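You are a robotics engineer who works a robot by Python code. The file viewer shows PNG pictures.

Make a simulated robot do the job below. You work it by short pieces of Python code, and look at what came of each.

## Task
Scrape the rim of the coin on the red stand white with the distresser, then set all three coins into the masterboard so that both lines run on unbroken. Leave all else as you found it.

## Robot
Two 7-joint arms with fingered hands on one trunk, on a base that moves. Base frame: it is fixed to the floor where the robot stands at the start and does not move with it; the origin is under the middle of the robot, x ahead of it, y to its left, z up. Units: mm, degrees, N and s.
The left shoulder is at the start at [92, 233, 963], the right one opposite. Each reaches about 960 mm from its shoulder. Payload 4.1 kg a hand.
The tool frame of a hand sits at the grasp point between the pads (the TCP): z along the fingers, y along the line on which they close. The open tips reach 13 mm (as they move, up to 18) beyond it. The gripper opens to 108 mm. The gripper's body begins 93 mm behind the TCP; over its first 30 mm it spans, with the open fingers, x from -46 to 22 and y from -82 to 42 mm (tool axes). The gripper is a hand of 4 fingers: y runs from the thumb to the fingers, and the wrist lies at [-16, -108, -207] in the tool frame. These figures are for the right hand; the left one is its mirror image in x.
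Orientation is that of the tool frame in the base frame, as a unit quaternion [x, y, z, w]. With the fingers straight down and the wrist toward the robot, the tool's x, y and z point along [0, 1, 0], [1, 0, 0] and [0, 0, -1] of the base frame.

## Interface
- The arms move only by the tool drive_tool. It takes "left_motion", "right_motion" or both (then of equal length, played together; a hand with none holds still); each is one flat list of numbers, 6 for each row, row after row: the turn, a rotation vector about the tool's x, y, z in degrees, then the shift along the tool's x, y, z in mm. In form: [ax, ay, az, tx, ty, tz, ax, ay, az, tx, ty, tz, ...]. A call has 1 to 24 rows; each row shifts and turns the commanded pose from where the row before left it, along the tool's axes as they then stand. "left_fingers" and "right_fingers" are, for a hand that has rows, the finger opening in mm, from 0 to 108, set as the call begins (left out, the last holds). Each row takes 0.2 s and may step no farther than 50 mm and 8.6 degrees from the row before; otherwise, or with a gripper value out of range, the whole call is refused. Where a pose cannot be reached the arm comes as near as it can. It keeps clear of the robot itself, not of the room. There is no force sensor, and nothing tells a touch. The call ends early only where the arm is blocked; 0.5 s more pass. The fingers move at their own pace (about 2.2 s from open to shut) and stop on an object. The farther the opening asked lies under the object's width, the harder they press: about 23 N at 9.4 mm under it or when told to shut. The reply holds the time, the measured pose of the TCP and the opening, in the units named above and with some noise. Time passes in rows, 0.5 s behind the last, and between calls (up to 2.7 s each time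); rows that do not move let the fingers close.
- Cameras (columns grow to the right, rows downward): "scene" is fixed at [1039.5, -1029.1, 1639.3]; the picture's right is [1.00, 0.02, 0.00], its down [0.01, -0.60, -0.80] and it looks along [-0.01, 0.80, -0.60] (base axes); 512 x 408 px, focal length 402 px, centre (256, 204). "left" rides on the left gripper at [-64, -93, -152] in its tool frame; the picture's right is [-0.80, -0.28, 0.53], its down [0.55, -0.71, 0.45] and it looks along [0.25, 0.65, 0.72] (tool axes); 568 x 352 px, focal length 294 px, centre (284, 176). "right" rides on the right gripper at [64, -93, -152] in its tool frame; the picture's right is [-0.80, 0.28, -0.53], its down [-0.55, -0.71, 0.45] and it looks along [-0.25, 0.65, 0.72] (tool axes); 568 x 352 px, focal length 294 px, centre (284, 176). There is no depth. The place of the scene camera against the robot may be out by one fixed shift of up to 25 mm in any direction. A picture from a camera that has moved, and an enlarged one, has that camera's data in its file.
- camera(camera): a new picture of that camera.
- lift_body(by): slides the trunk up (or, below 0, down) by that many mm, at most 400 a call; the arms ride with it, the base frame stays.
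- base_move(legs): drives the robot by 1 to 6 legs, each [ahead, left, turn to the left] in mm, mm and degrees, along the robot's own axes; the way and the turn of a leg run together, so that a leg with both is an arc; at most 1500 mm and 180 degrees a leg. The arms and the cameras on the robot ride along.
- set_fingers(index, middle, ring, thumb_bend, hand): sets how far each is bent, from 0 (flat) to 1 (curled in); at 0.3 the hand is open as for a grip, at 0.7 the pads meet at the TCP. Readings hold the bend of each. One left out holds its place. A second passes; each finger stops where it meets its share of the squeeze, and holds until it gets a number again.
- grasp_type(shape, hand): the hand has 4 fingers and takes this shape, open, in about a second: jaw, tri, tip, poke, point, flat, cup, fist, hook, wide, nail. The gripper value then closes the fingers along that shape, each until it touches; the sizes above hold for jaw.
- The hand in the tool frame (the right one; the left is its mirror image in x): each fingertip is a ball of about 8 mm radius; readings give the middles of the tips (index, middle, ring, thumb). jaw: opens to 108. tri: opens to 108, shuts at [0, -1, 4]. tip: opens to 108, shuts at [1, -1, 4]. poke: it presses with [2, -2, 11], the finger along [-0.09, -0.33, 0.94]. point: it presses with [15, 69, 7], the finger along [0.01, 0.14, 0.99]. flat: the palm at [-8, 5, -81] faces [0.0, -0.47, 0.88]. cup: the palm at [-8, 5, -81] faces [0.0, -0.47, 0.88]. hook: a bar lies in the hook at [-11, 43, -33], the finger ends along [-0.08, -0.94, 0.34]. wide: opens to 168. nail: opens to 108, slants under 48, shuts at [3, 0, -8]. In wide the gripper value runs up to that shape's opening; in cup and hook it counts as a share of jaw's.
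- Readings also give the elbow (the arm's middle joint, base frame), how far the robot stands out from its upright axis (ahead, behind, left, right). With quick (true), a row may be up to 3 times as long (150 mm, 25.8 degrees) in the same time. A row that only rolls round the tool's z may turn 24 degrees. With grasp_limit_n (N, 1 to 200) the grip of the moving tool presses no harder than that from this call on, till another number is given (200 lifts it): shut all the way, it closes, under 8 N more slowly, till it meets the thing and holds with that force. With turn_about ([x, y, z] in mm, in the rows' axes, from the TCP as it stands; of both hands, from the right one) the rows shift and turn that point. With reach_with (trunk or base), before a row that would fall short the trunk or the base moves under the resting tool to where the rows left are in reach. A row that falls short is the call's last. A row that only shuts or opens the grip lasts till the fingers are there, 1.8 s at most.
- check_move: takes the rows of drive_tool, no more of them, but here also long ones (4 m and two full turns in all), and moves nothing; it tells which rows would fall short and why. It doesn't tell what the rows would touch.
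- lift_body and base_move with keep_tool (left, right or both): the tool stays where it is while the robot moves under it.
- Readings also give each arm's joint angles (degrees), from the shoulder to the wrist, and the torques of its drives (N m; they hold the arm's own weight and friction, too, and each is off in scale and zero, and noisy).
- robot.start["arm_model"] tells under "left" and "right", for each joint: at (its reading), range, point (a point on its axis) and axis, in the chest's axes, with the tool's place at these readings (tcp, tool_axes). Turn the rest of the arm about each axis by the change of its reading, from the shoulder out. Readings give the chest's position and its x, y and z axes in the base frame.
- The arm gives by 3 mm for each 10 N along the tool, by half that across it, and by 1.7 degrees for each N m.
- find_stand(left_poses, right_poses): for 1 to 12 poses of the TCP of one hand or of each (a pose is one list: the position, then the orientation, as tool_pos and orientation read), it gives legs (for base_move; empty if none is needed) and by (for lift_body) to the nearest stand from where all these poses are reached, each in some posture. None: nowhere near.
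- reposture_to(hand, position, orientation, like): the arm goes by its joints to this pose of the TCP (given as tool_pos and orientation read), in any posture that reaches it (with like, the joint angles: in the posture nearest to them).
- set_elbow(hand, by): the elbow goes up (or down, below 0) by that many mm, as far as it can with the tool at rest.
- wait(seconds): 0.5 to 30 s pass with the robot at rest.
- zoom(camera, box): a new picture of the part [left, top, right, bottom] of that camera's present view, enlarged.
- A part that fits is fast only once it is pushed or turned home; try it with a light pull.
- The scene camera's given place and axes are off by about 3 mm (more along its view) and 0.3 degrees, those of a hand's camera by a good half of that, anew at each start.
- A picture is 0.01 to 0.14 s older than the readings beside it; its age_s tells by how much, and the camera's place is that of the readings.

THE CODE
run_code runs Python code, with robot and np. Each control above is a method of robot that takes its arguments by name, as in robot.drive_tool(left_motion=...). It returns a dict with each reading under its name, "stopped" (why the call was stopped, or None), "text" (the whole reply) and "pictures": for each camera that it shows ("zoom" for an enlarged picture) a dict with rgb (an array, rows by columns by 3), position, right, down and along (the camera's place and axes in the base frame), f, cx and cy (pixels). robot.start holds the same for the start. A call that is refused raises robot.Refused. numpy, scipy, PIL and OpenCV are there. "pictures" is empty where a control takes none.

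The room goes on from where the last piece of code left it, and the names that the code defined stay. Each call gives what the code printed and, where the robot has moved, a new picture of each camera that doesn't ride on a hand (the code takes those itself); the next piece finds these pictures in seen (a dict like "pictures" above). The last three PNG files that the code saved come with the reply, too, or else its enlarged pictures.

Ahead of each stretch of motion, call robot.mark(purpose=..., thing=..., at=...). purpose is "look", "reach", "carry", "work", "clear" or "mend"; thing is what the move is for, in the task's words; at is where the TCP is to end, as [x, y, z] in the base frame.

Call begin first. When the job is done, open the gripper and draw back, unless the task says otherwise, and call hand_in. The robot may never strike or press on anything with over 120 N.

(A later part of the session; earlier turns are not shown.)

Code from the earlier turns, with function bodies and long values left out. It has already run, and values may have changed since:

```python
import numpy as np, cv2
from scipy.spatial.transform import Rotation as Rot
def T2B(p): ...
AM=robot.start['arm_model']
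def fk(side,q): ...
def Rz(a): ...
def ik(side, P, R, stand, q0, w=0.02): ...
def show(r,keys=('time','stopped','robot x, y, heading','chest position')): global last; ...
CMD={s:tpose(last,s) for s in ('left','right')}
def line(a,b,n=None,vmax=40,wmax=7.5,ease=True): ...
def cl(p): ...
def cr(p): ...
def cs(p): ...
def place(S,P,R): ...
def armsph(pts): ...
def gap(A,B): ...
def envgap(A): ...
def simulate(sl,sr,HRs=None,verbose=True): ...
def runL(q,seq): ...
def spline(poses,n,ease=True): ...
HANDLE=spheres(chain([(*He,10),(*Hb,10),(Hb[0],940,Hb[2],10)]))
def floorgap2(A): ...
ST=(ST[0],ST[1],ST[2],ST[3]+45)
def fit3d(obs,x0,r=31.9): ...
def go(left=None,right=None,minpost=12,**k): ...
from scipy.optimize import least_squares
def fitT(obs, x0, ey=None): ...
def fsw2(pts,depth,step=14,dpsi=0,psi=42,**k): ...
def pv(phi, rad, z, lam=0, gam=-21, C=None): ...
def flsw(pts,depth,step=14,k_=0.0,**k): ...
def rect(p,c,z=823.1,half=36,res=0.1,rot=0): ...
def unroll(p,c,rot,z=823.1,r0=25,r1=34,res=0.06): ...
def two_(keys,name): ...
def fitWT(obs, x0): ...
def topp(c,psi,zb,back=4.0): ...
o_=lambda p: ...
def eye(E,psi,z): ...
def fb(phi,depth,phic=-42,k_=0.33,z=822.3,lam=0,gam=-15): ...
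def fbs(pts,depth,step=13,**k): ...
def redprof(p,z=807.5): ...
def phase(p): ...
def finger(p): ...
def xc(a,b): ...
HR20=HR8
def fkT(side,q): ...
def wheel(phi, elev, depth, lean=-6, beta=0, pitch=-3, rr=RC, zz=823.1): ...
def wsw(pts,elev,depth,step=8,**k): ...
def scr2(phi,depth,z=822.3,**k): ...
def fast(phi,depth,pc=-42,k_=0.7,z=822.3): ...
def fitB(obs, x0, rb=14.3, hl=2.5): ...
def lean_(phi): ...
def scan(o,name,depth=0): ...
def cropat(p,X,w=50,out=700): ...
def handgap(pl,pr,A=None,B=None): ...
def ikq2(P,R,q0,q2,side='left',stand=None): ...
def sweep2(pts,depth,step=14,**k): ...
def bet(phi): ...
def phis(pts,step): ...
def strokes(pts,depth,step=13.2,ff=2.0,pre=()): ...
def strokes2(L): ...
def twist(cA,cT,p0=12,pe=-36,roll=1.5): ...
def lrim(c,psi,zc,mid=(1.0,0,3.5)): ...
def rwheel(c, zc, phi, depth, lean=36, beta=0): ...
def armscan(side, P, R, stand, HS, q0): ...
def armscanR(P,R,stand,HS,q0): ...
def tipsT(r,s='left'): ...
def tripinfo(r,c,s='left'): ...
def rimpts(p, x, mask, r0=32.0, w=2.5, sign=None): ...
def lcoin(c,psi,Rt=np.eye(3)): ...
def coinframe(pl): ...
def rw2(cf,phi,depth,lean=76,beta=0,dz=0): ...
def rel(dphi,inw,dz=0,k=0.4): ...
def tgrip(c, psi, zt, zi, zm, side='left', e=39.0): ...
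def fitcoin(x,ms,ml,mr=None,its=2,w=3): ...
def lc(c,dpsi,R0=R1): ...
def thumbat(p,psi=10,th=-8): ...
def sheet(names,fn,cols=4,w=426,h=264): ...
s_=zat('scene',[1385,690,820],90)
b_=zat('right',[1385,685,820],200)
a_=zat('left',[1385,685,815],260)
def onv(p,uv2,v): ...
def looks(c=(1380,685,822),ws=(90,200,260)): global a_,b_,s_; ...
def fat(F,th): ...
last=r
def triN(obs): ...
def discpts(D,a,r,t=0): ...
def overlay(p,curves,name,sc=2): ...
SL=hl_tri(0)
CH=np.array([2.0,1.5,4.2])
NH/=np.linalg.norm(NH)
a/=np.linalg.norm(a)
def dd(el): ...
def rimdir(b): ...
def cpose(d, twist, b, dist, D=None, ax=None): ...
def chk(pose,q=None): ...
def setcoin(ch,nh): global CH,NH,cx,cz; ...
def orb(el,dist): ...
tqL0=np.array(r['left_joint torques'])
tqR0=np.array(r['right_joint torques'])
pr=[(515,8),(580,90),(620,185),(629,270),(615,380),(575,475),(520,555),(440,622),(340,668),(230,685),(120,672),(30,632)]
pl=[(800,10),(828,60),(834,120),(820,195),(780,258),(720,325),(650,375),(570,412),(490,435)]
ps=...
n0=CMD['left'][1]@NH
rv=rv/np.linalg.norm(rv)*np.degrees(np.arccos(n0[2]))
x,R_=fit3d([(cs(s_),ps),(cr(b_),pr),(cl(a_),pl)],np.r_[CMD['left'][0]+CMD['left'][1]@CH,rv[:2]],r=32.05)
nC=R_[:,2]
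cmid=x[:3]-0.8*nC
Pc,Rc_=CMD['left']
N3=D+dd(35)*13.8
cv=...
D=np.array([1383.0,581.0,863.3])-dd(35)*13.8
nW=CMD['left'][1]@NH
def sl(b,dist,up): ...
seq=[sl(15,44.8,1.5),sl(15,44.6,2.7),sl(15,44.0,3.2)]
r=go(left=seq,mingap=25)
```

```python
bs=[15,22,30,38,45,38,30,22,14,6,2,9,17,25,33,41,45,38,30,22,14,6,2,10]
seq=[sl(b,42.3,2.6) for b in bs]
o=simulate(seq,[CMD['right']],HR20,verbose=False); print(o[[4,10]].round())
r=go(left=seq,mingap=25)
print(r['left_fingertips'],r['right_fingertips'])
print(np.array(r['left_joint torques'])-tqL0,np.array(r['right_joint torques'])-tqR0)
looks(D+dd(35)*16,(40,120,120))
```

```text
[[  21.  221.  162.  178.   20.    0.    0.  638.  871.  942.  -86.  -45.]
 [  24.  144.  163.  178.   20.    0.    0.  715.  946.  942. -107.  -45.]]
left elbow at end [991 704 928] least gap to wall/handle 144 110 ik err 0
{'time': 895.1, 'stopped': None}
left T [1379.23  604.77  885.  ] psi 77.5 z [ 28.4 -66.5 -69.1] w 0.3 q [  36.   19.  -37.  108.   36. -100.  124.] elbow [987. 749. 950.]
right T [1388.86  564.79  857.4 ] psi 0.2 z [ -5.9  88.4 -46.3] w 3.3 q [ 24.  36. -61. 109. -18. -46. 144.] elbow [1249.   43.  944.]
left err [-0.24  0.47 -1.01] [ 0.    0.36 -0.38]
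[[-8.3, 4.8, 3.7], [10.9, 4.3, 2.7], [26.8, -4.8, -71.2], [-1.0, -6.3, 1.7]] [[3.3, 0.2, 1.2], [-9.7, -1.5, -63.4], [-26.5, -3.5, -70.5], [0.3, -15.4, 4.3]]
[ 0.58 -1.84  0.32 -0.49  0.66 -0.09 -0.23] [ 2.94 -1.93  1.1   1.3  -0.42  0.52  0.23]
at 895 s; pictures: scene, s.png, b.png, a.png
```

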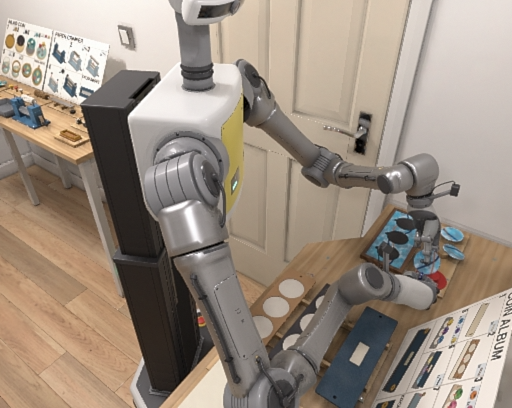

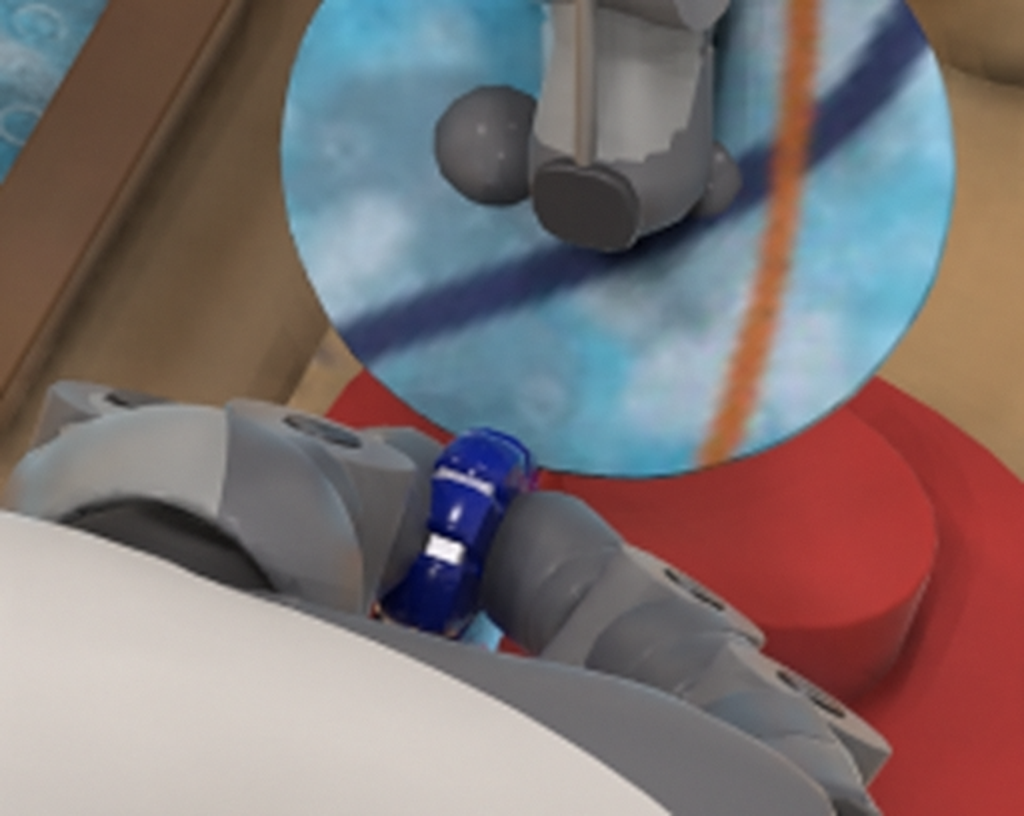

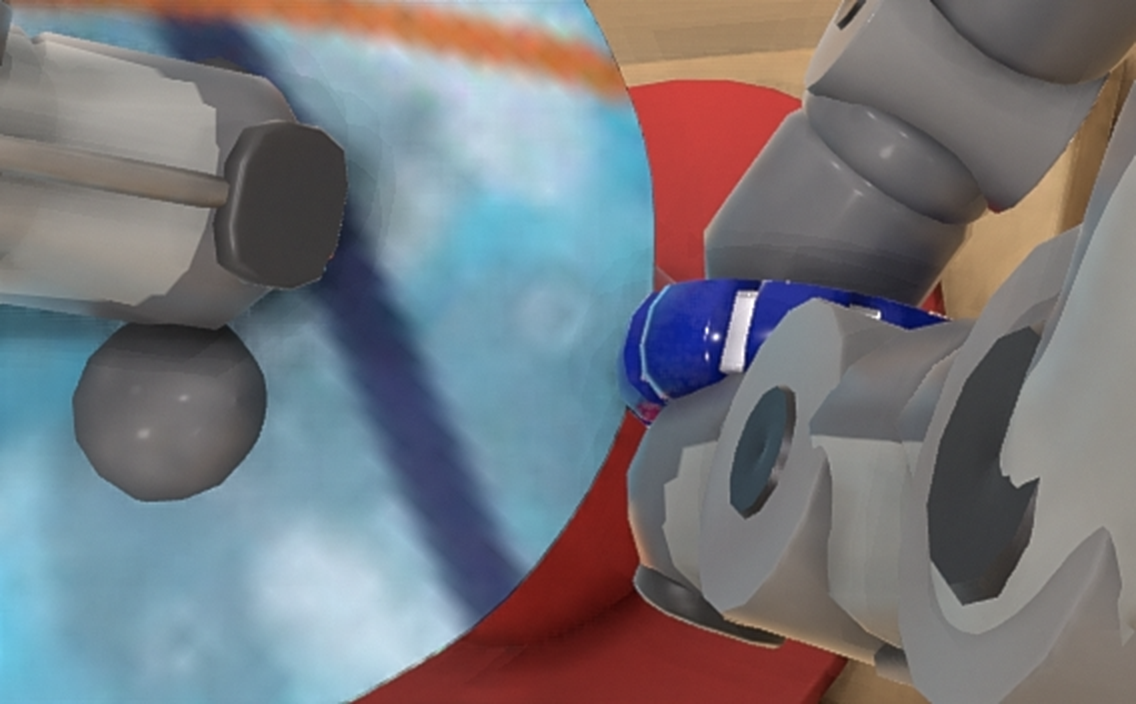

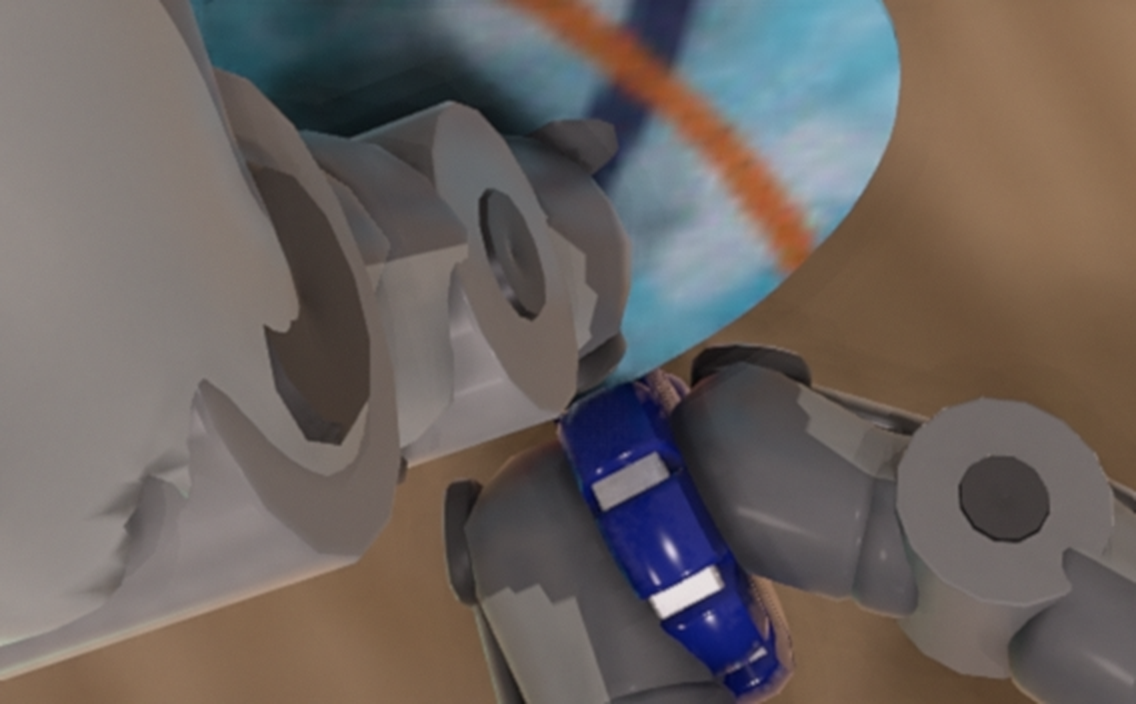

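```python
Pn,Rn=sl(15,41.8,2.6); Ncen=D+dd(35)*(41.8-32.1)+2.6*nW
def orbn(g):
    c=Pn+Rn@CH; c2=Ncen+Rot.from_rotvec(nW*np.radians(g)).apply(c-Ncen); return c2-Rn@CH+dd(35)*abs(np.sin(np.radians(g)))*2.0,Rn
gs=[0,16,0,-16]*6
seq=[orbn(g) for g in gs[:-1]]+[orbn(-10)]
r=go(left=seq,mingap=25,lf=0,grasp_limit_n=15)
print(r['left_fingertips'],r['right_fingertips'])
print(np.array(r['left_joint torques'])-tqL0,np.array(r['right_joint torques'])-tqR0)
looks(D+dd(35)*16,(40,120,120))
```

```text
left elbow at end [981 740 941] least gap to wall/handle 117 90 ik err 0
{'time': 900.4, 'stopped': None}
left T [1385.36  602.55  885.7 ] psi 79.2 z [ 36.8 -64.9 -66.5] w 0.4 q [ 34.  18. -37. 109.  32. -98. 127.] elbow [980. 741. 941.]
right T [1389.62  565.8   859.3 ] psi 0.2 z [ -5.9  88.4 -46.3] w 3.4 q [ 24.  36. -61. 109. -18. -46. 144.] elbow [1252.   42.  941.]
left err [ 0.69 -1.13 -0.95] [ 0.09  0.25 -0.09]
[[-9.9, 6.0, 3.9], [9.2, 4.5, 3.4], [26.8, -4.8, -71.2], [-1.0, -6.3, 1.7]] [[3.3, 0.2, 1.2], [-9.7, -1.5, -63.4], [-26.5, -3.5, -70.5], [0.3, -15.4, 4.3]]
[ 0.49 -0.55  1.29 -0.4   0.02  0.01  0.  ] [ 0.71 -2.43 -0.06  1.96 -0.35  0.46  0.04]
at 900 s; pictures: scene, s.png, b.png, a.png
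```

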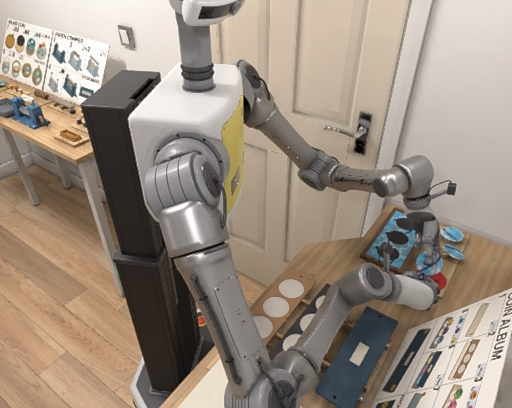

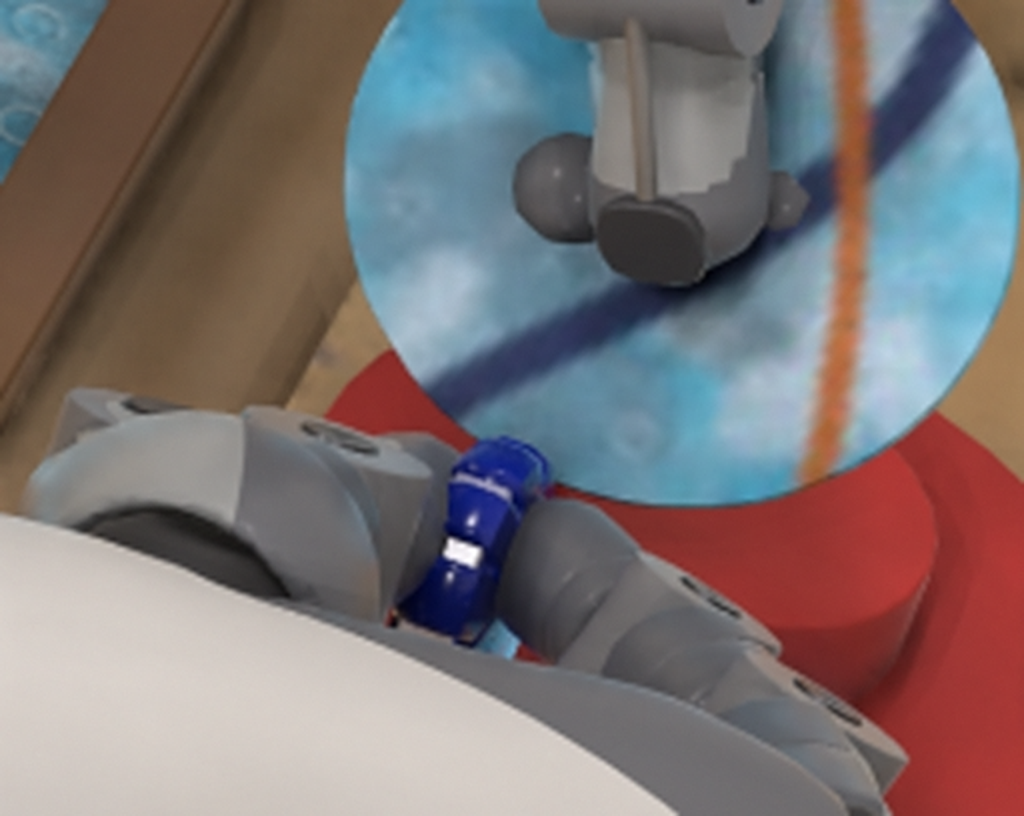

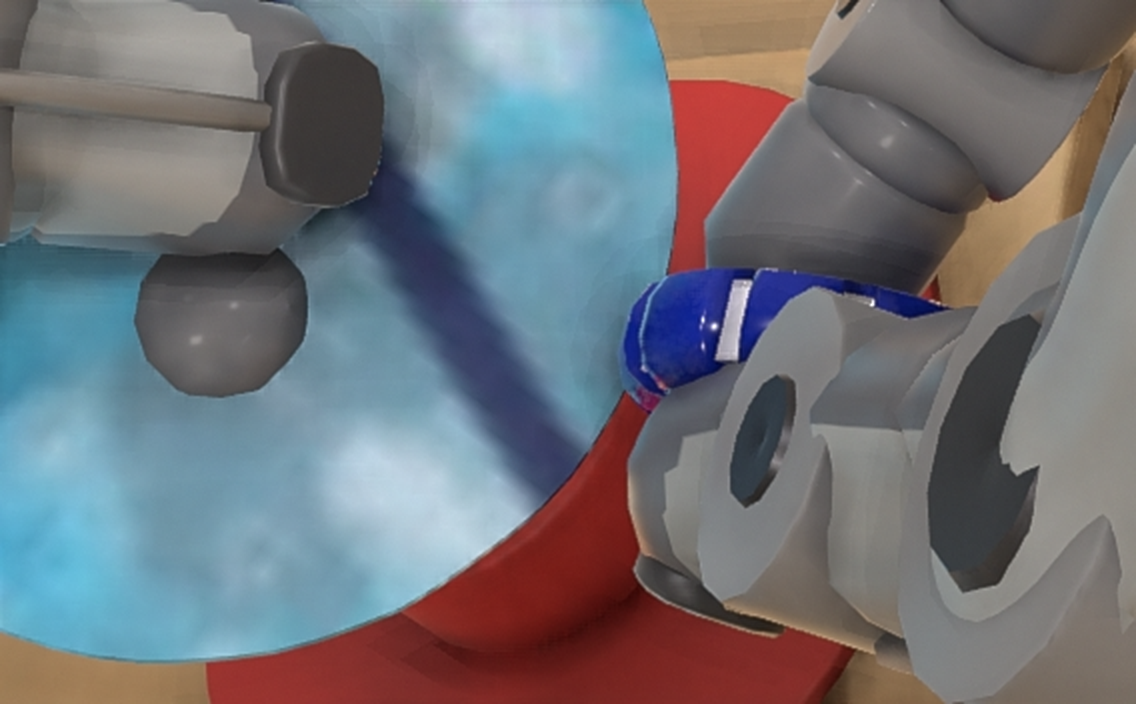

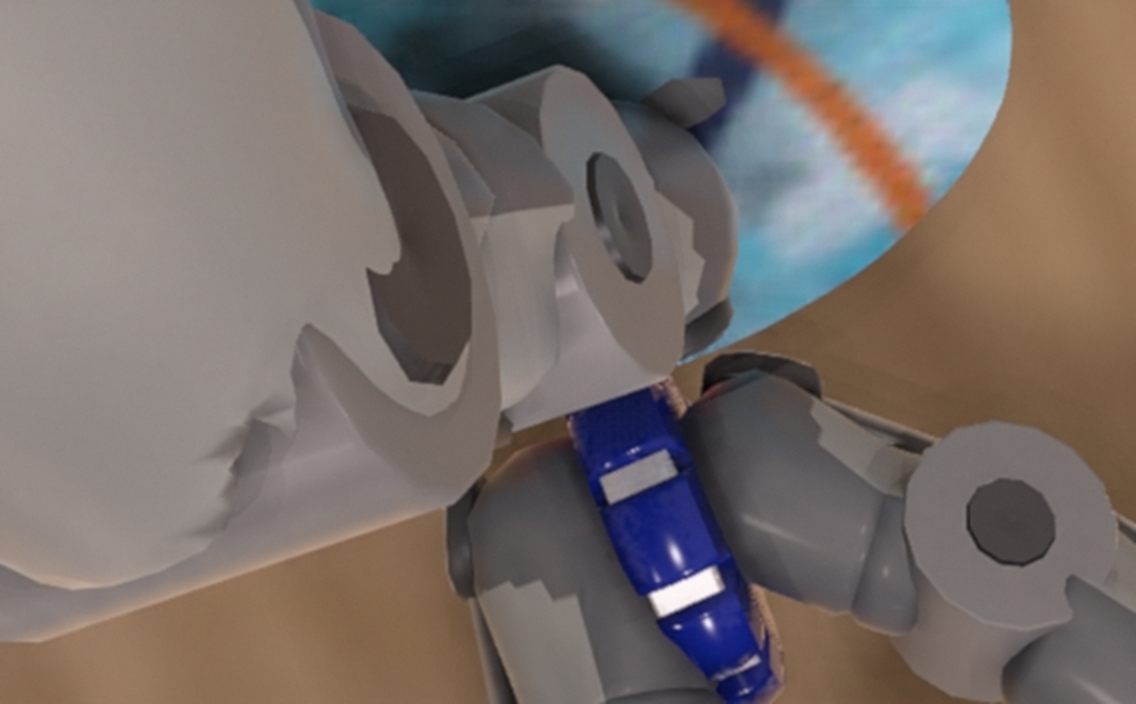

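```python
qL0=np.array(last['left_joint angles']); qR0=np.array(last['right_joint angles'])
PRc,RRc=CMD['right']; DH=RRc.T@(D-PRc); AH=RRc.T@a; print(DH,AH)
def fpose(PR_,RR_,gam,b,dist,off=0,tw=0):
    # coin edge to edge with the distresser; gam = angle on the distresser from the right tool's z toward +x
    D_=PR_+RR_@DH; a_=RR_@AH; z_=RR_[:,2]-a_*(RR_[:,2]@a_); z_/=np.linalg.norm(z_); x_=np.cross(a_,z_)
    d=z_*np.cos(np.radians(gam))+x_*np.sin(np.radians(gam))
    return cpose(d,tw,b,dist,D=D_+off*a_,ax=a_)
setcoin([1.15,1.6,4.0],[-0.08,-0.98,-0.15])
def chk2(pl_,pr_,q0=None):
    q=np.array([30,26,-50,116,7,-65,41.]) if q0 is None else q0
    q,e,p=ik('left',*pl_,ST,q); qr,er,p2=ik('right',*pr_,ST,qR0)
    A=np.vstack([place(SL,*pl_),armsph(p)]); B=np.vstack([place(HR20,*pr_),armsph(p2)])
    cb=(pl_[0]+pl_[1]@CH)[2]-32
    return q,np.round([e,er,gap(A,B),envgap(A)[0],gap(armsph(p),HANDLE),floorgap2(A),envgap(B)[1],p2[3][2],cb,*p[3],*q]).astype(int)
for sh in ([-10,0,45],[-20,-20,50]):
    pr_=(PRc+sh,RRc); print('shift',sh,'eL eR hands wall handle floor poster Relz coinbottom elbow q')
    q=None
    for gam,b in [(-15,-135),(0,-120),(20,-95),(40,-65),(60,-35),(80,0),(100,35),(115,65),(122,85)]:
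        q,o=chk2(fpose(*pr_,gam,b,45),pr_,q); print(gam,b,o)
```

```text
[-0.67 -5.05  6.51] [ 0.26  0.95 -0.17]
shift [-10, 0, 45] eL eR hands wall handle floor poster Relz coinbottom elbow q
-15 -135 [  0   0   2  87  66  34  43 957 839 924 772 934  29  27 -53 114   3 -62  39]
0 -120 [  0   0  11  80  57  44  43 957 849 924 779 938  30  28 -52 115   5 -63  38]
20 -95 [  0   0  19  67  43  58  43 957 864 919 792 946  30  30 -49 117  11 -61  39]
40 -65 [  0   0  21  53  28  73  43 957 879 908 806 954  29  32 -45 118  21 -56  40]
60 -35 [  0   0  24  44  20  87  43 957 893 900 815 959  29  34 -42 119  32 -50  40]
80 0 [  0   0  26  36  15  97  43 957 904 888 823 963  28  36 -40 117  48 -41  38]
100 35 [  0   0  22  34  17 103  43 957 911 883 825 963  27  37 -38 113  67 -33  31]
115 65 [  0   0  15  63  53  96  43 957 913 882 796 937  24  31 -30 107  90 -35  16]
122 85 [  0   0  11  94  95  53  43 957 912 888 757 911  21  24 -22 100 106 -42   5]
shift [-20, -20, 50] eL eR hands wall handle floor poster Relz coinbottom elbow q
-15 -135 [  0   0   2  96  76  39  48 960 844 925 763 928  29  25 -54 116   1 -65  39]
0 -120 [  0   0  11  89  68  49  48 960 854 925 770 932  29  26 -53 117   3 -66  39]
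20 -95 [  0   0  19  77  55  63  48 960 869 920 782 939  29  28 -50 119   9 -64  40]
40 -65 [  0   0  21  64  42  78  48 960 884 908 795 945  29  31 -46 121  19 -59  41]
60 -35 [  0   0  24  55  34  92  48 960 898 899 804 949  28  33 -43 121  29 -53  41]
80 0 [  0   0  26  48  32 102  48 960 909 886 811 951  26  34 -39 120  44 -44  40]
100 35 [  0   0  22  45  34 108  48 960 916 878 814 951  26  35 -38 117  61 -35  36]
115 65 [  0   0  15  66  59 100  48 960 918 876 793 933  23  31 -32 111  85 -33  21]
122 85 [  0   0  11 106 102  58  48 960 917 878 753 907  20  24 -24 104 102 -40   9]
at 900 s; pictures: none, as the robot has not moved
```

```python
PR1=PRc+np.array([-30,-50,40.]); n=18
ts=np.arange(1,n+1)/n; te=3*ts**2-2*ts**3
rel=[CMD['left'],(CMD['left'][0]+dd(35)*9,CMD['left'][1]),fpose(PRc,RRc,62,-15,57,tw=50),fpose(PRc,RRc,58,-38,55,tw=12),fpose(PRc,RRc,55,-45,52.5)]
sq=spline(rel,n); sh=np.clip((ts-0.15)/0.85,0,1); sh=3*sh**2-2*sh**3
sl_=[(p+(PR1-PRc)*s,R) for (p,R),s in zip(sq,sh)]; sr_=[(PRc+(PR1-PRc)*s,RRc) for s in sh]
o=simulate(sl_,sr_,HR20,verbose=False); print(o[::2].round().astype(int)); print(runL(qL0,sl_)[::3])
print(max(np.degrees(Rot.from_matrix(p[1].T@q[1]).magnitude()) for p,q in zip([CMD['left']]+sl_,sl_)))
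```

```text
[[ 33 112 169 178  20   0   0 747 944 942 -97 -45]
 [ 35  98 173 178  20   0   0 761 951 942 -93 -45]
 [ 37  81 174 180  19   0   0 778 959 943 -88 -45]
 [ 38  66 170 184  20   0   0 793 970 945 -84 -46]
 [ 39  52 164 189  24   0   0 807 982 948 -79 -47]
 [ 38  44 158 195  31   0   0 815 984 952 -74 -48]
 [ 36  37 153 200  38   0   0 822 985 955 -68 -49]
 [ 33  31 150 205  45   0   0 828 987 958 -62 -50]
 [ 31  32 148 208  48   0   0 827 978 960 -56 -51]]
[[ 35  19 -36 109  34 -97 126   0 980 747 944 112  82]
 [ 35  23 -38 110  36 -91 113   0 971 770 955  89  57]
 [ 37  28 -41 112  40 -84  96   0 965 793 970  66  29]
 [ 38  31 -45 115  39 -77  80   0 958 811 983  48   6]
 [ 37  34 -50 120  31 -68  68   0 943 822 985  37  -4]
 [ 35  36 -53 123  22 -59  58   0 925 828 982  31  -8]]
7.506452427953665
at 900 s; pictures: none, as the robot has not moved
```

```python
def ikz(side,P,R,q0,ze):
    Rc=Rz(ST[2]); c=np.array([ST[0],ST[1],ST[3]])+Rc@np.array([4,0,0]); Pl=Rc.T@(np.array(P)-c); Rl=Rc.T@R; rg=np.array(AM[side]['range'])
    def f(q):
        p,r_,pts=fk(side,q); return np.r_[p-Pl,np.degrees(Rot.from_matrix(r_@Rl.T).as_rotvec())*4,0.3*((Rc@pts[3]+c)[2]-ze)]
    s=least_squares(f,np.clip(q0,rg[:,0]+1,rg[:,1]-1),bounds=(rg[:,0],rg[:,1])); return s.x
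sweep=[fpose(PR1,RRc,g,b,45) for g,b in zip(np.linspace(-10,115,10),np.interp(np.linspace(-10,115,10),[-10,40,80,100,115],[-128,-65,0,38,72]))]
for ze in (900,880,865):
    q=ikz('left',*rel[1],qL0,ze); print(ze,q.round())
    o=runL(q,sl_[4:]+sweep[5:]+sweep[::-1]+sweep+sweep[::-1]); print(o[[13,18,28,38,48]],'min',o[:,-2].min(),o[:,-1].min())
```

```text
900 [  28.   -4.  -17.  105.   11. -108.  102.]
[[ 21  20 -37 123  21 -65  30   0 899 726 897 133 123]
 [ 14  16 -20 110  84 -47  15   0 871 695 877 141 144]
 [ 18  12 -44 116  -1 -68  23   0 902 667 875 192 176]
 [ 13  11 -16 110  81 -53  14   0 875 667 869 141 155]
 [ 16   9 -42 116  -2 -68  19   0 900 649 870 210 192]] min 132 118
880 [  28.   -4.  -17.  105.   11. -108.  102.]
[[ 21  20 -37 123  21 -65  30   0 899 726 897 133 123]
 [ 15  16 -20 110  84 -47  15   0 871 695 877 141 144]
 [ 18  12 -44 116  -1 -68  23   0 902 667 875 192 176]
 [ 13  11 -16 110  81 -53  14   0 875 667 869 141 155]
 [ 16   9 -42 116  -2 -68  19   0 900 649 870 210 192]] min 132 118
865 [  28.   -4.  -17.  105.   11. -107.  102.]
[[ 21  20 -37 123  21 -65  30   0 899 726 898 133 123]
 [ 15  16 -20 110  84 -47  15   0 871 695 877 141 144]
 [ 18  12 -44 116  -1 -68  23   0 902 667 875 192 176]
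 [ 13  11 -16 110  81 -53  14   0 875 667 869 141 155]
 [ 16   9 -42 116  -2 -68  19   0 900 649 870 210 192]] min 131 118
at 900 s; pictures: none, as the robot has not moved
```

```python
robot.mark(purpose='clear',thing='coin of the red stand, out of the notch',at=list(T2B(rel[1][0])))
r=go(left=line(CMD['left'],rel[1],n=2),lf=0,grasp_limit_n=20,mingap=25,quiet=True)
r=robot.set_elbow(hand='left',by=-25); show(r,('time','stopped'))
print(r['left_fingertips'],r['right_fingertips'])
qL0=np.array(r['left_joint angles'])
n=16; ts=np.arange(1,n+1)/n
rel=[CMD['left'],fpose(PRc,RRc,62,-15,57,tw=50),fpose(PRc,RRc,58,-38,55,tw=12),fpose(PRc,RRc,55,-45,52.5)]
sq=spline(rel,n); sh=3*ts**2-2*ts**3
sl_=[(p+(PR1-PRc)*s,R) for (p,R),s in zip(sq,sh)]; sr_=[(PRc+(PR1-PRc)*s,RRc) for s in sh]
o=simulate(sl_,sr_,HR20,verbose=False); print(o[::3].round().astype(int)); print(runL(qL0,sl_)[::3])
print(max(np.degrees(Rot.from_matrix(p[1].T@q[1]).magnitude()) for p,q in zip([CMD['left']]+sl_,sl_)))
```

```text
left elbow at end [981 745 944] least gap to wall/handle 114 85 ik err 0
left err [ 1.   -2.08 -0.85] [0.09 0.19 0.06]
{'time': 902.2, 'stopped': None}
left T [1384.8  609.2  890.7] psi 79.3 z [ 36.8 -64.8 -66.6] w 0.1 q [  32.   12.  -30.  108.   27. -102.  119.] elbow [982. 700. 925.]
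right T [1389.72  565.14  857.7 ] psi 0.1 z [ -5.7  88.4 -46.4] w 3.3 q [ 24.  36. -61. 109. -18. -46. 144.] elbow [1250.   41.  944.]
[[-9.0, 4.8, 4.6], [10.0, 5.3, 2.4], [26.8, -4.8, -71.2], [-2.6, -6.1, 2.3]] [[3.3, 0.2, 1.2], [-9.7, -1.5, -63.4], [-26.5, -3.5, -70.5], [0.3, -15.4, 4.3]]
[[  33  151  169  178   20    0    0  708  924  942 -101  -45]
 [  36  125  170  183   20    0    0  734  932  944  -95  -46]
 [  39   95  163  190   25    0    0  764  948  949  -88  -47]
 [  38   76  155  198   36    0    0  783  954  954  -79  -49]
 [  34   60  150  205   45    0    0  799  957  959  -68  -50]
 [  30   58  148  208   49    0    0  801  948  961  -57  -51]]
[[  32   13  -30  108   28 -101  116    0  982  708  924  151  125]
 [  32   17  -33  110   32  -95  102    0  972  734  932  125   99]
 [  34   22  -36  113   37  -88   84    0  966  764  948   95   66]
 [  33   27  -41  118   33  -79   68    0  951  783  954   76   45]
 [  32   30  -46  122   27  -68   55    0  931  799  957   60   30]
 [  29   32  -49  123   19  -57   47    0  904  801  948   58   37]]
8.264045552770378
at 902 s; pictures: scene
```

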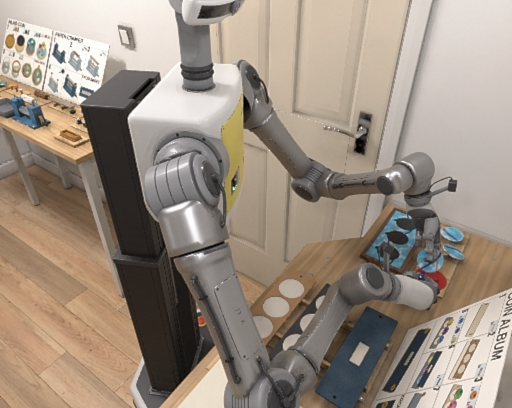

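```python
r=robot.set_elbow(hand='left',by=-18); show(r,('time','stopped'))
robot.mark(purpose='carry',thing='coin of the red stand, edge to edge with the distresser',at=list(T2B(sl_[-1][0])))
r=go(left=sl_,right=sr_,mingap=45)
print(r['left_fingertips'],r['right_fingertips'])
tqL0=np.array(r['left_joint torques']); tqR0=np.array(r['right_joint torques']); print(tqL0,tqR0)
D1=PR1+RRc@DH
looks(D1+dd(27)*22,(50,150,150))
```

```text
{'time': 903.2, 'stopped': None}
left T [1385.05  609.01  891.  ] psi 79.3 z [ 37.1 -64.9 -66.5] w 0.1 q [  30.    5.  -24.  107.   20. -106.  112.] elbow [992. 655. 911.]
right T [1389.64  565.08  857.8 ] psi 0.1 z [ -5.8  88.4 -46.5] w 3.3 q [ 24.  36. -61. 109. -18. -46. 144.] elbow [1254.   39.  939.]
least gap hands 30.0 right to wall/poster 178.0 19.0 right elbow z 942.0
left elbow at end [900 769 923] least gap to wall/handle 90 72 ik err 0
{'time': 906.9, 'stopped': None}
left T [1348.45  564.44  924.  ] psi -3.5 z [ 32.1 -28.1 -90.5] w 0.0 q [ 27.  30. -47. 124.  19. -58.  44.] elbow [902. 788. 940.]
right T [1359.68  515.98  898.9 ] psi 0.3 z [ -6.   88.3 -46.5] w 3.3 q [ 20.  43. -60. 123. -17. -52. 143.] elbow [1248.   -8.  960.]
left err [ 1.   -1.48  0.37] [ 0.16  0.11 -0.02]
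right err [-0.1   1.7   0.45] [-0.38 -0.12 -0.13]
[[-8.5, 5.2, 4.3], [10.6, 3.7, 2.9], [26.8, -4.8, -71.2], [-0.8, -6.0, 1.4]] [[3.3, 0.2, 1.2], [-9.7, -1.5, -63.4], [-26.5, -3.5, -70.5], [0.3, -15.4, 4.3]]
[ 8.16  3.71  8.85  6.15 -0.88  1.16 -0.01] [11.62  7.76  8.94  5.38 -1.56  0.34 -0.07]
at 907 s; pictures: scene, s.png, b.png, a.png
```

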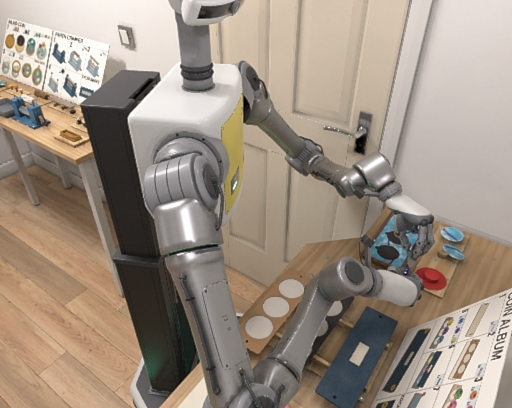

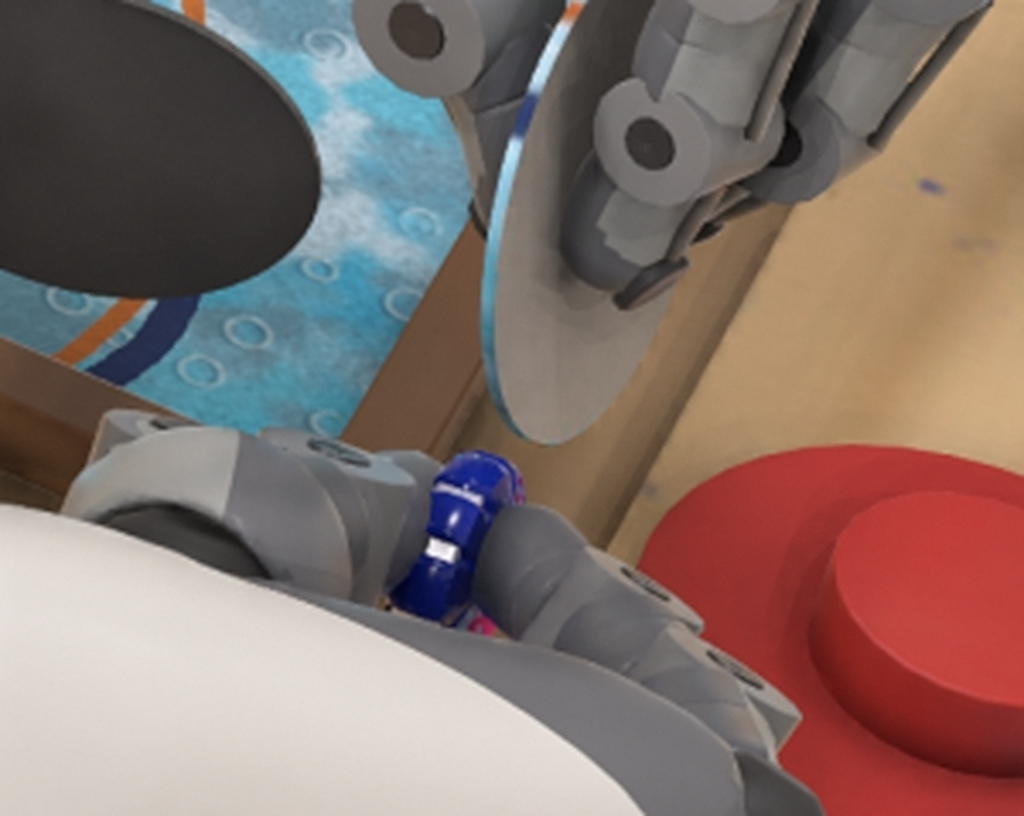

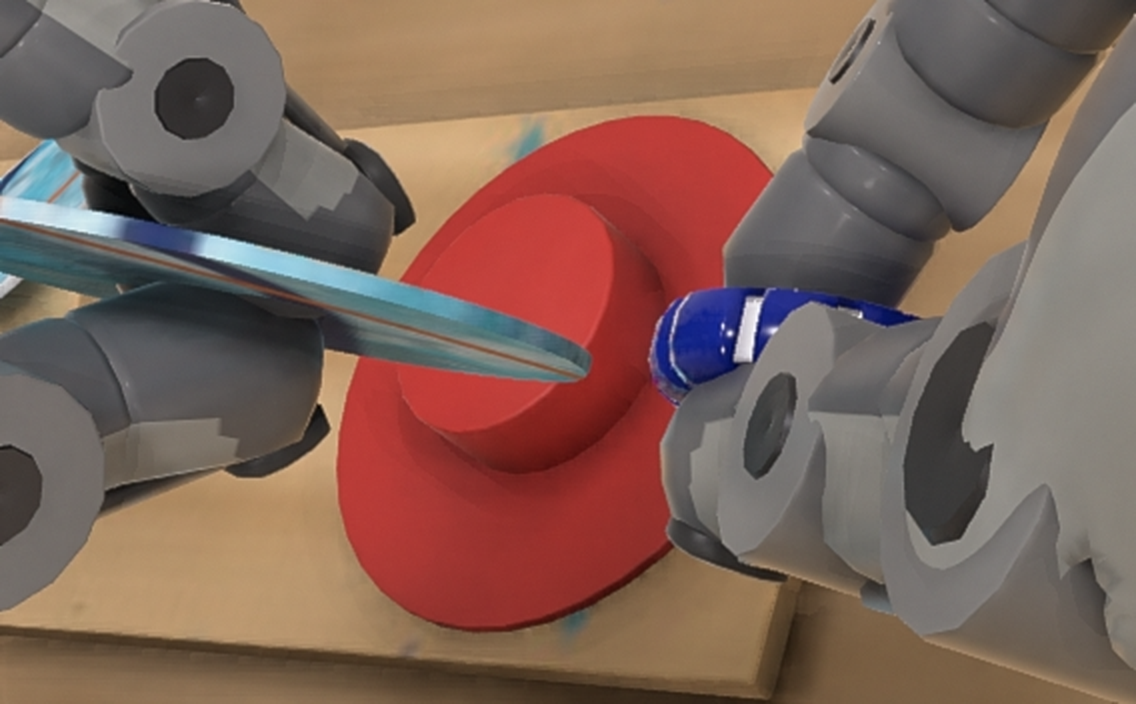

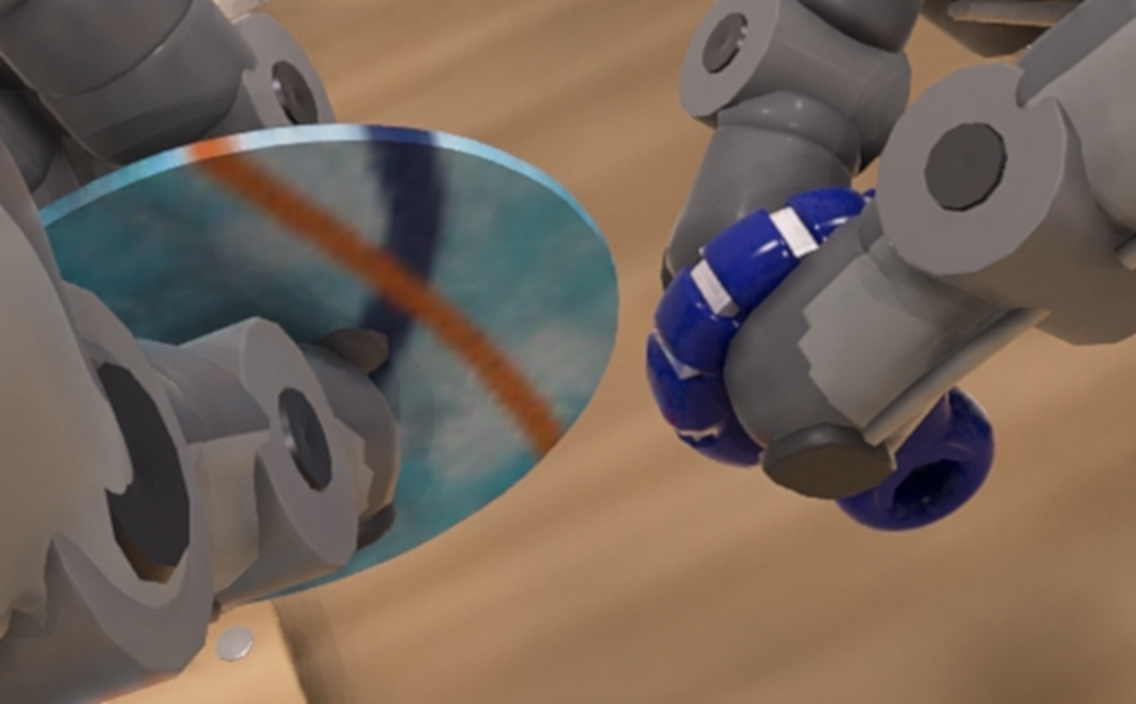

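```python
pr=[(10,222),(120,240),(230,262),(330,287),(430,315),(510,340),(565,363),(570,380),(500,379),(420,368),(340,352),(60,282),(10,264)]
pl=[(50,222),(130,185),(220,155),(320,140),(420,146),(510,172),(580,215),(615,280),(607,355),(570,425),(500,500),(420,548),(340,582)]
ps=[(565,8),(535,65),(510,140),(490,215),(481,300),(484,370),(500,415)]
def fitheld(obs):
    n0=CMD['left'][1]@NH; rv=np.cross([0,0,1.],n0); rv=rv/np.linalg.norm(rv)*np.degrees(np.arccos(n0[2]))
    x,R_=fit3d(obs,np.r_[CMD['left'][0]+CMD['left'][1]@CH+0.8*n0,rv[:2]],r=32.05)
    nC=R_[:,2]; cmid=x[:3]-0.8*nC; Pc,Rc_=CMD['left']; print('rel to command',Rc_.T@(cmid-Pc),Rc_.T@nC); return cmid,nC
cmid,nC=fitheld([(cs(s_),ps),(cr(b_),pr),(cl(a_),pl)])
cm2,nC2=fitheld([(cr(b_),pr),(cl(a_),pl)])
Ns=[]
for n,ob in [('N1',[(cl(a_),(793,232)),(cr(b_),(749,328)),(cs(s_),(460,495))]),('N2',[(cl(a_),(713,288)),(cr(b_),(676,338))]),('N3',[(cl(a_),(675,357)),(cr(b_),(657,358))]),('N0',[(cr(b_),(845,345)),(cs(s_),(441,550))])]:
    X,e=triN(ob); Ns.append(X); print(n,X.round(1),e,'axial from model plane',((X-D1)@a).round(1),'radial',np.linalg.norm(X-D1).round(1))
cv=[(discpts(D1,a,15.2),'lime'),(discpts(cm2+0.8*nC2,nC2,32.05),'yellow')]
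overlay(cl(a_),cv,'a.png'); overlay(cr(b_),cv,'b.png'); overlay(cs(s_),cv,'s.png')
```

```text
centre [1350.52  565.08  918.74] normal [-0.96  0.12 -0.27] tilt 105.4 res 2.36 low [1358.97  563.97  887.84] high [1342.08  566.19  949.64]
rel to command [0.82 1.99 5.73] [ 0.04 -0.99 -0.1 ]
centre [1351.72  565.62  917.3 ] normal [-0.96  0.12 -0.25] tilt 104.4 res 0.76 low [1359.6   564.63  886.26] high [1343.83  566.62  948.35]
rel to command [1.88 2.57 7.27] [ 0.03 -0.99 -0.12]
N1 [1351.2  517.6  909.3] [np.float64(0.8), np.float64(1.2), np.float64(0.6)] axial from model plane -0.3 radial 14.3
N2 [1352.1  526.1  907. ] [np.float64(1.0), np.float64(1.0)] axial from model plane -0.1 radial 13.3
N3 [1352.5  531.5  901.9] [np.float64(1.4), np.float64(1.4)] axial from model plane -0.8 radial 13.6
N0 [1351.6  509.3  907.9] [np.float64(0.1), np.float64(0.1)] axial from model plane -0.0 radial 16.4
at 907 s; pictures: a.png, b.png, s.png
```

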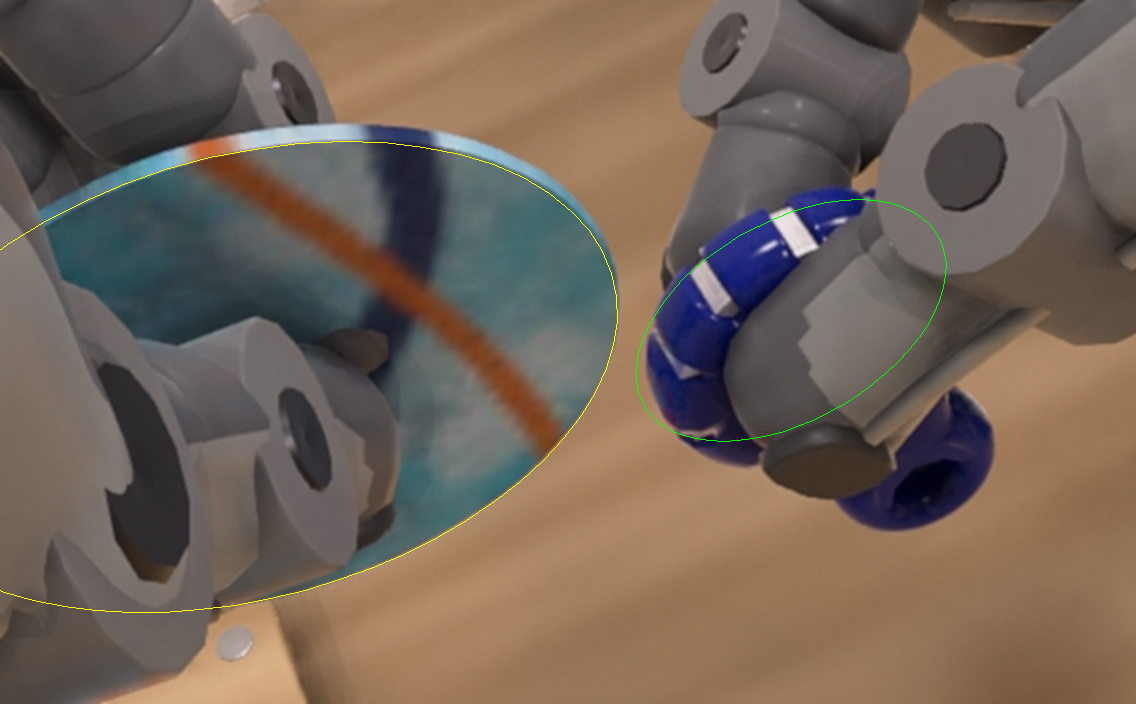

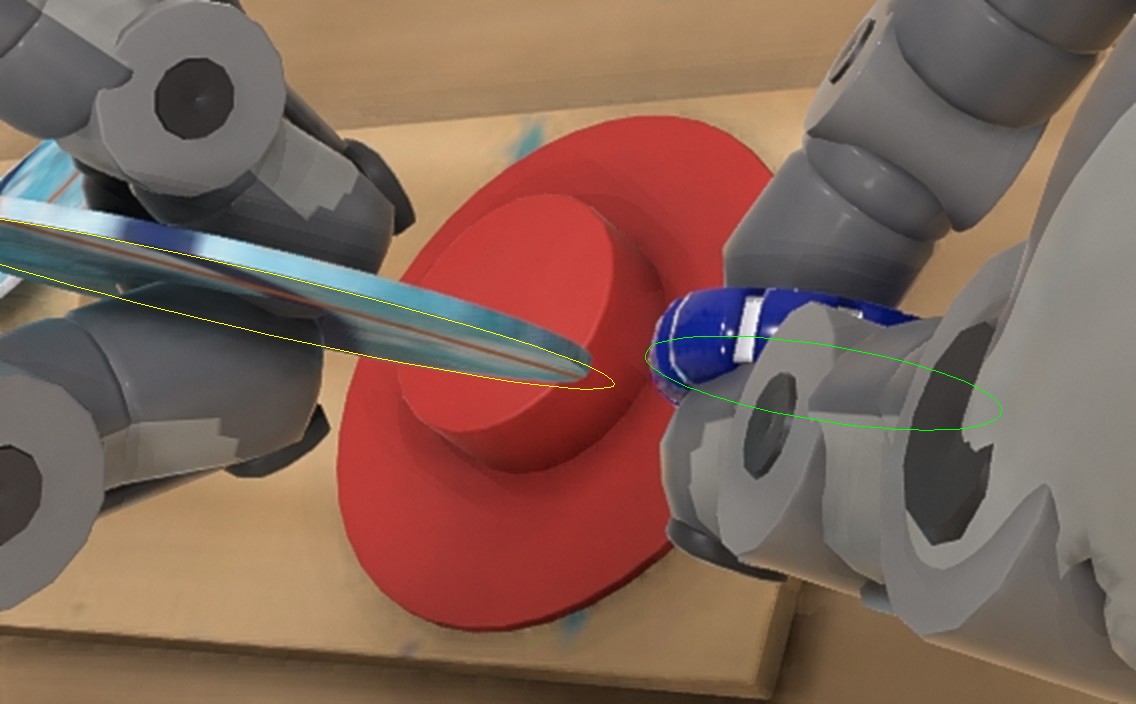

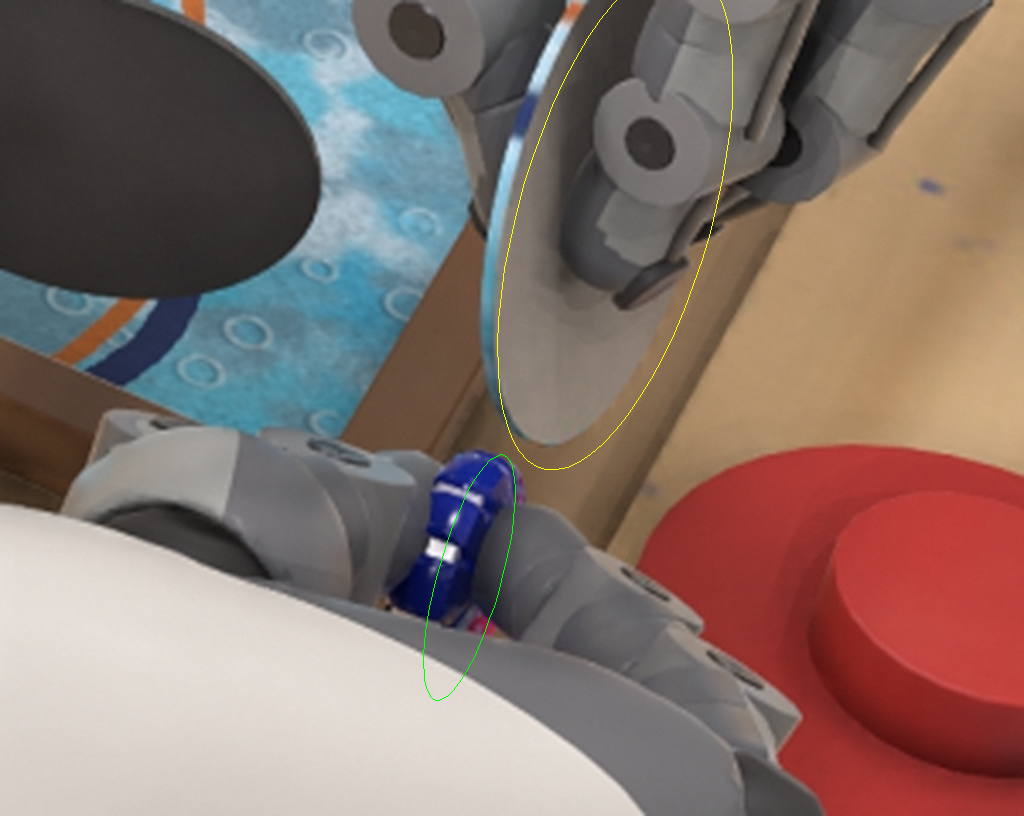

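```python
setcoin([1.0,1.7,5.0],[0.0,-0.99,-0.11])
GB=np.array([[-10,-128],[40,-65],[80,0],[100,38],[113,70]],float)
def sw(b,dist=43.8,off=0.3): return fpose(PR1,RRc,np.interp(b,GB[:,1],GB[:,0]),b,dist,off=off)
seq=[sw(-45,50),sw(-45,47),sw(-48,44.5)]+[sw(b) for b in (-58,-72,-86,-100,-114,-124,-128)]
robot.mark(purpose='work',thing='scrape the rim of the coin with the distresser',at=list(T2B(seq[-1][0])))
r=go(left=seq,mingap=35)
print(r['left_fingertips'],r['right_fingertips'])
print(np.array(r['right_joint torques'])-tqR0)
looks(D1+dd(-30)*16,(50,130,130))
```

```text
left elbow at end [933 748 921] least gap to wall/handle 73 54 ik err 0
{'time': 909.4, 'stopped': None}
left T [1357.98  553.4   873.7 ] psi -1.2 z [ 30.    2.8 -95.4] w 0.0 q [ 29.  23. -57. 117.  -2. -70.  47.] elbow [931. 750. 922.]
right T [1358.31  514.79  898.9 ] psi 0.3 z [ -6.   88.3 -46.5] w 3.4 q [ 20.  43. -60. 123. -17. -52. 143.] elbow [1247.  -11.  961.]
left err [ 0.89 -0.43 -0.67] [ 0.12 -0.11  0.2 ]
[[-8.5, 5.2, 4.3], [8.4, 4.6, 3.2], [26.8, -4.8, -71.2], [-1.0, -6.8, 2.2]] [[3.3, 0.2, 1.2], [-9.7, -1.5, -63.4], [-26.5, -3.5, -70.5], [0.3, -15.4, 4.3]]
[ 0.42 -1.4  -0.24  0.1   0.21  0.29  0.  ]
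at 909 s; pictures: scene, s.png, b.png, a.png
```

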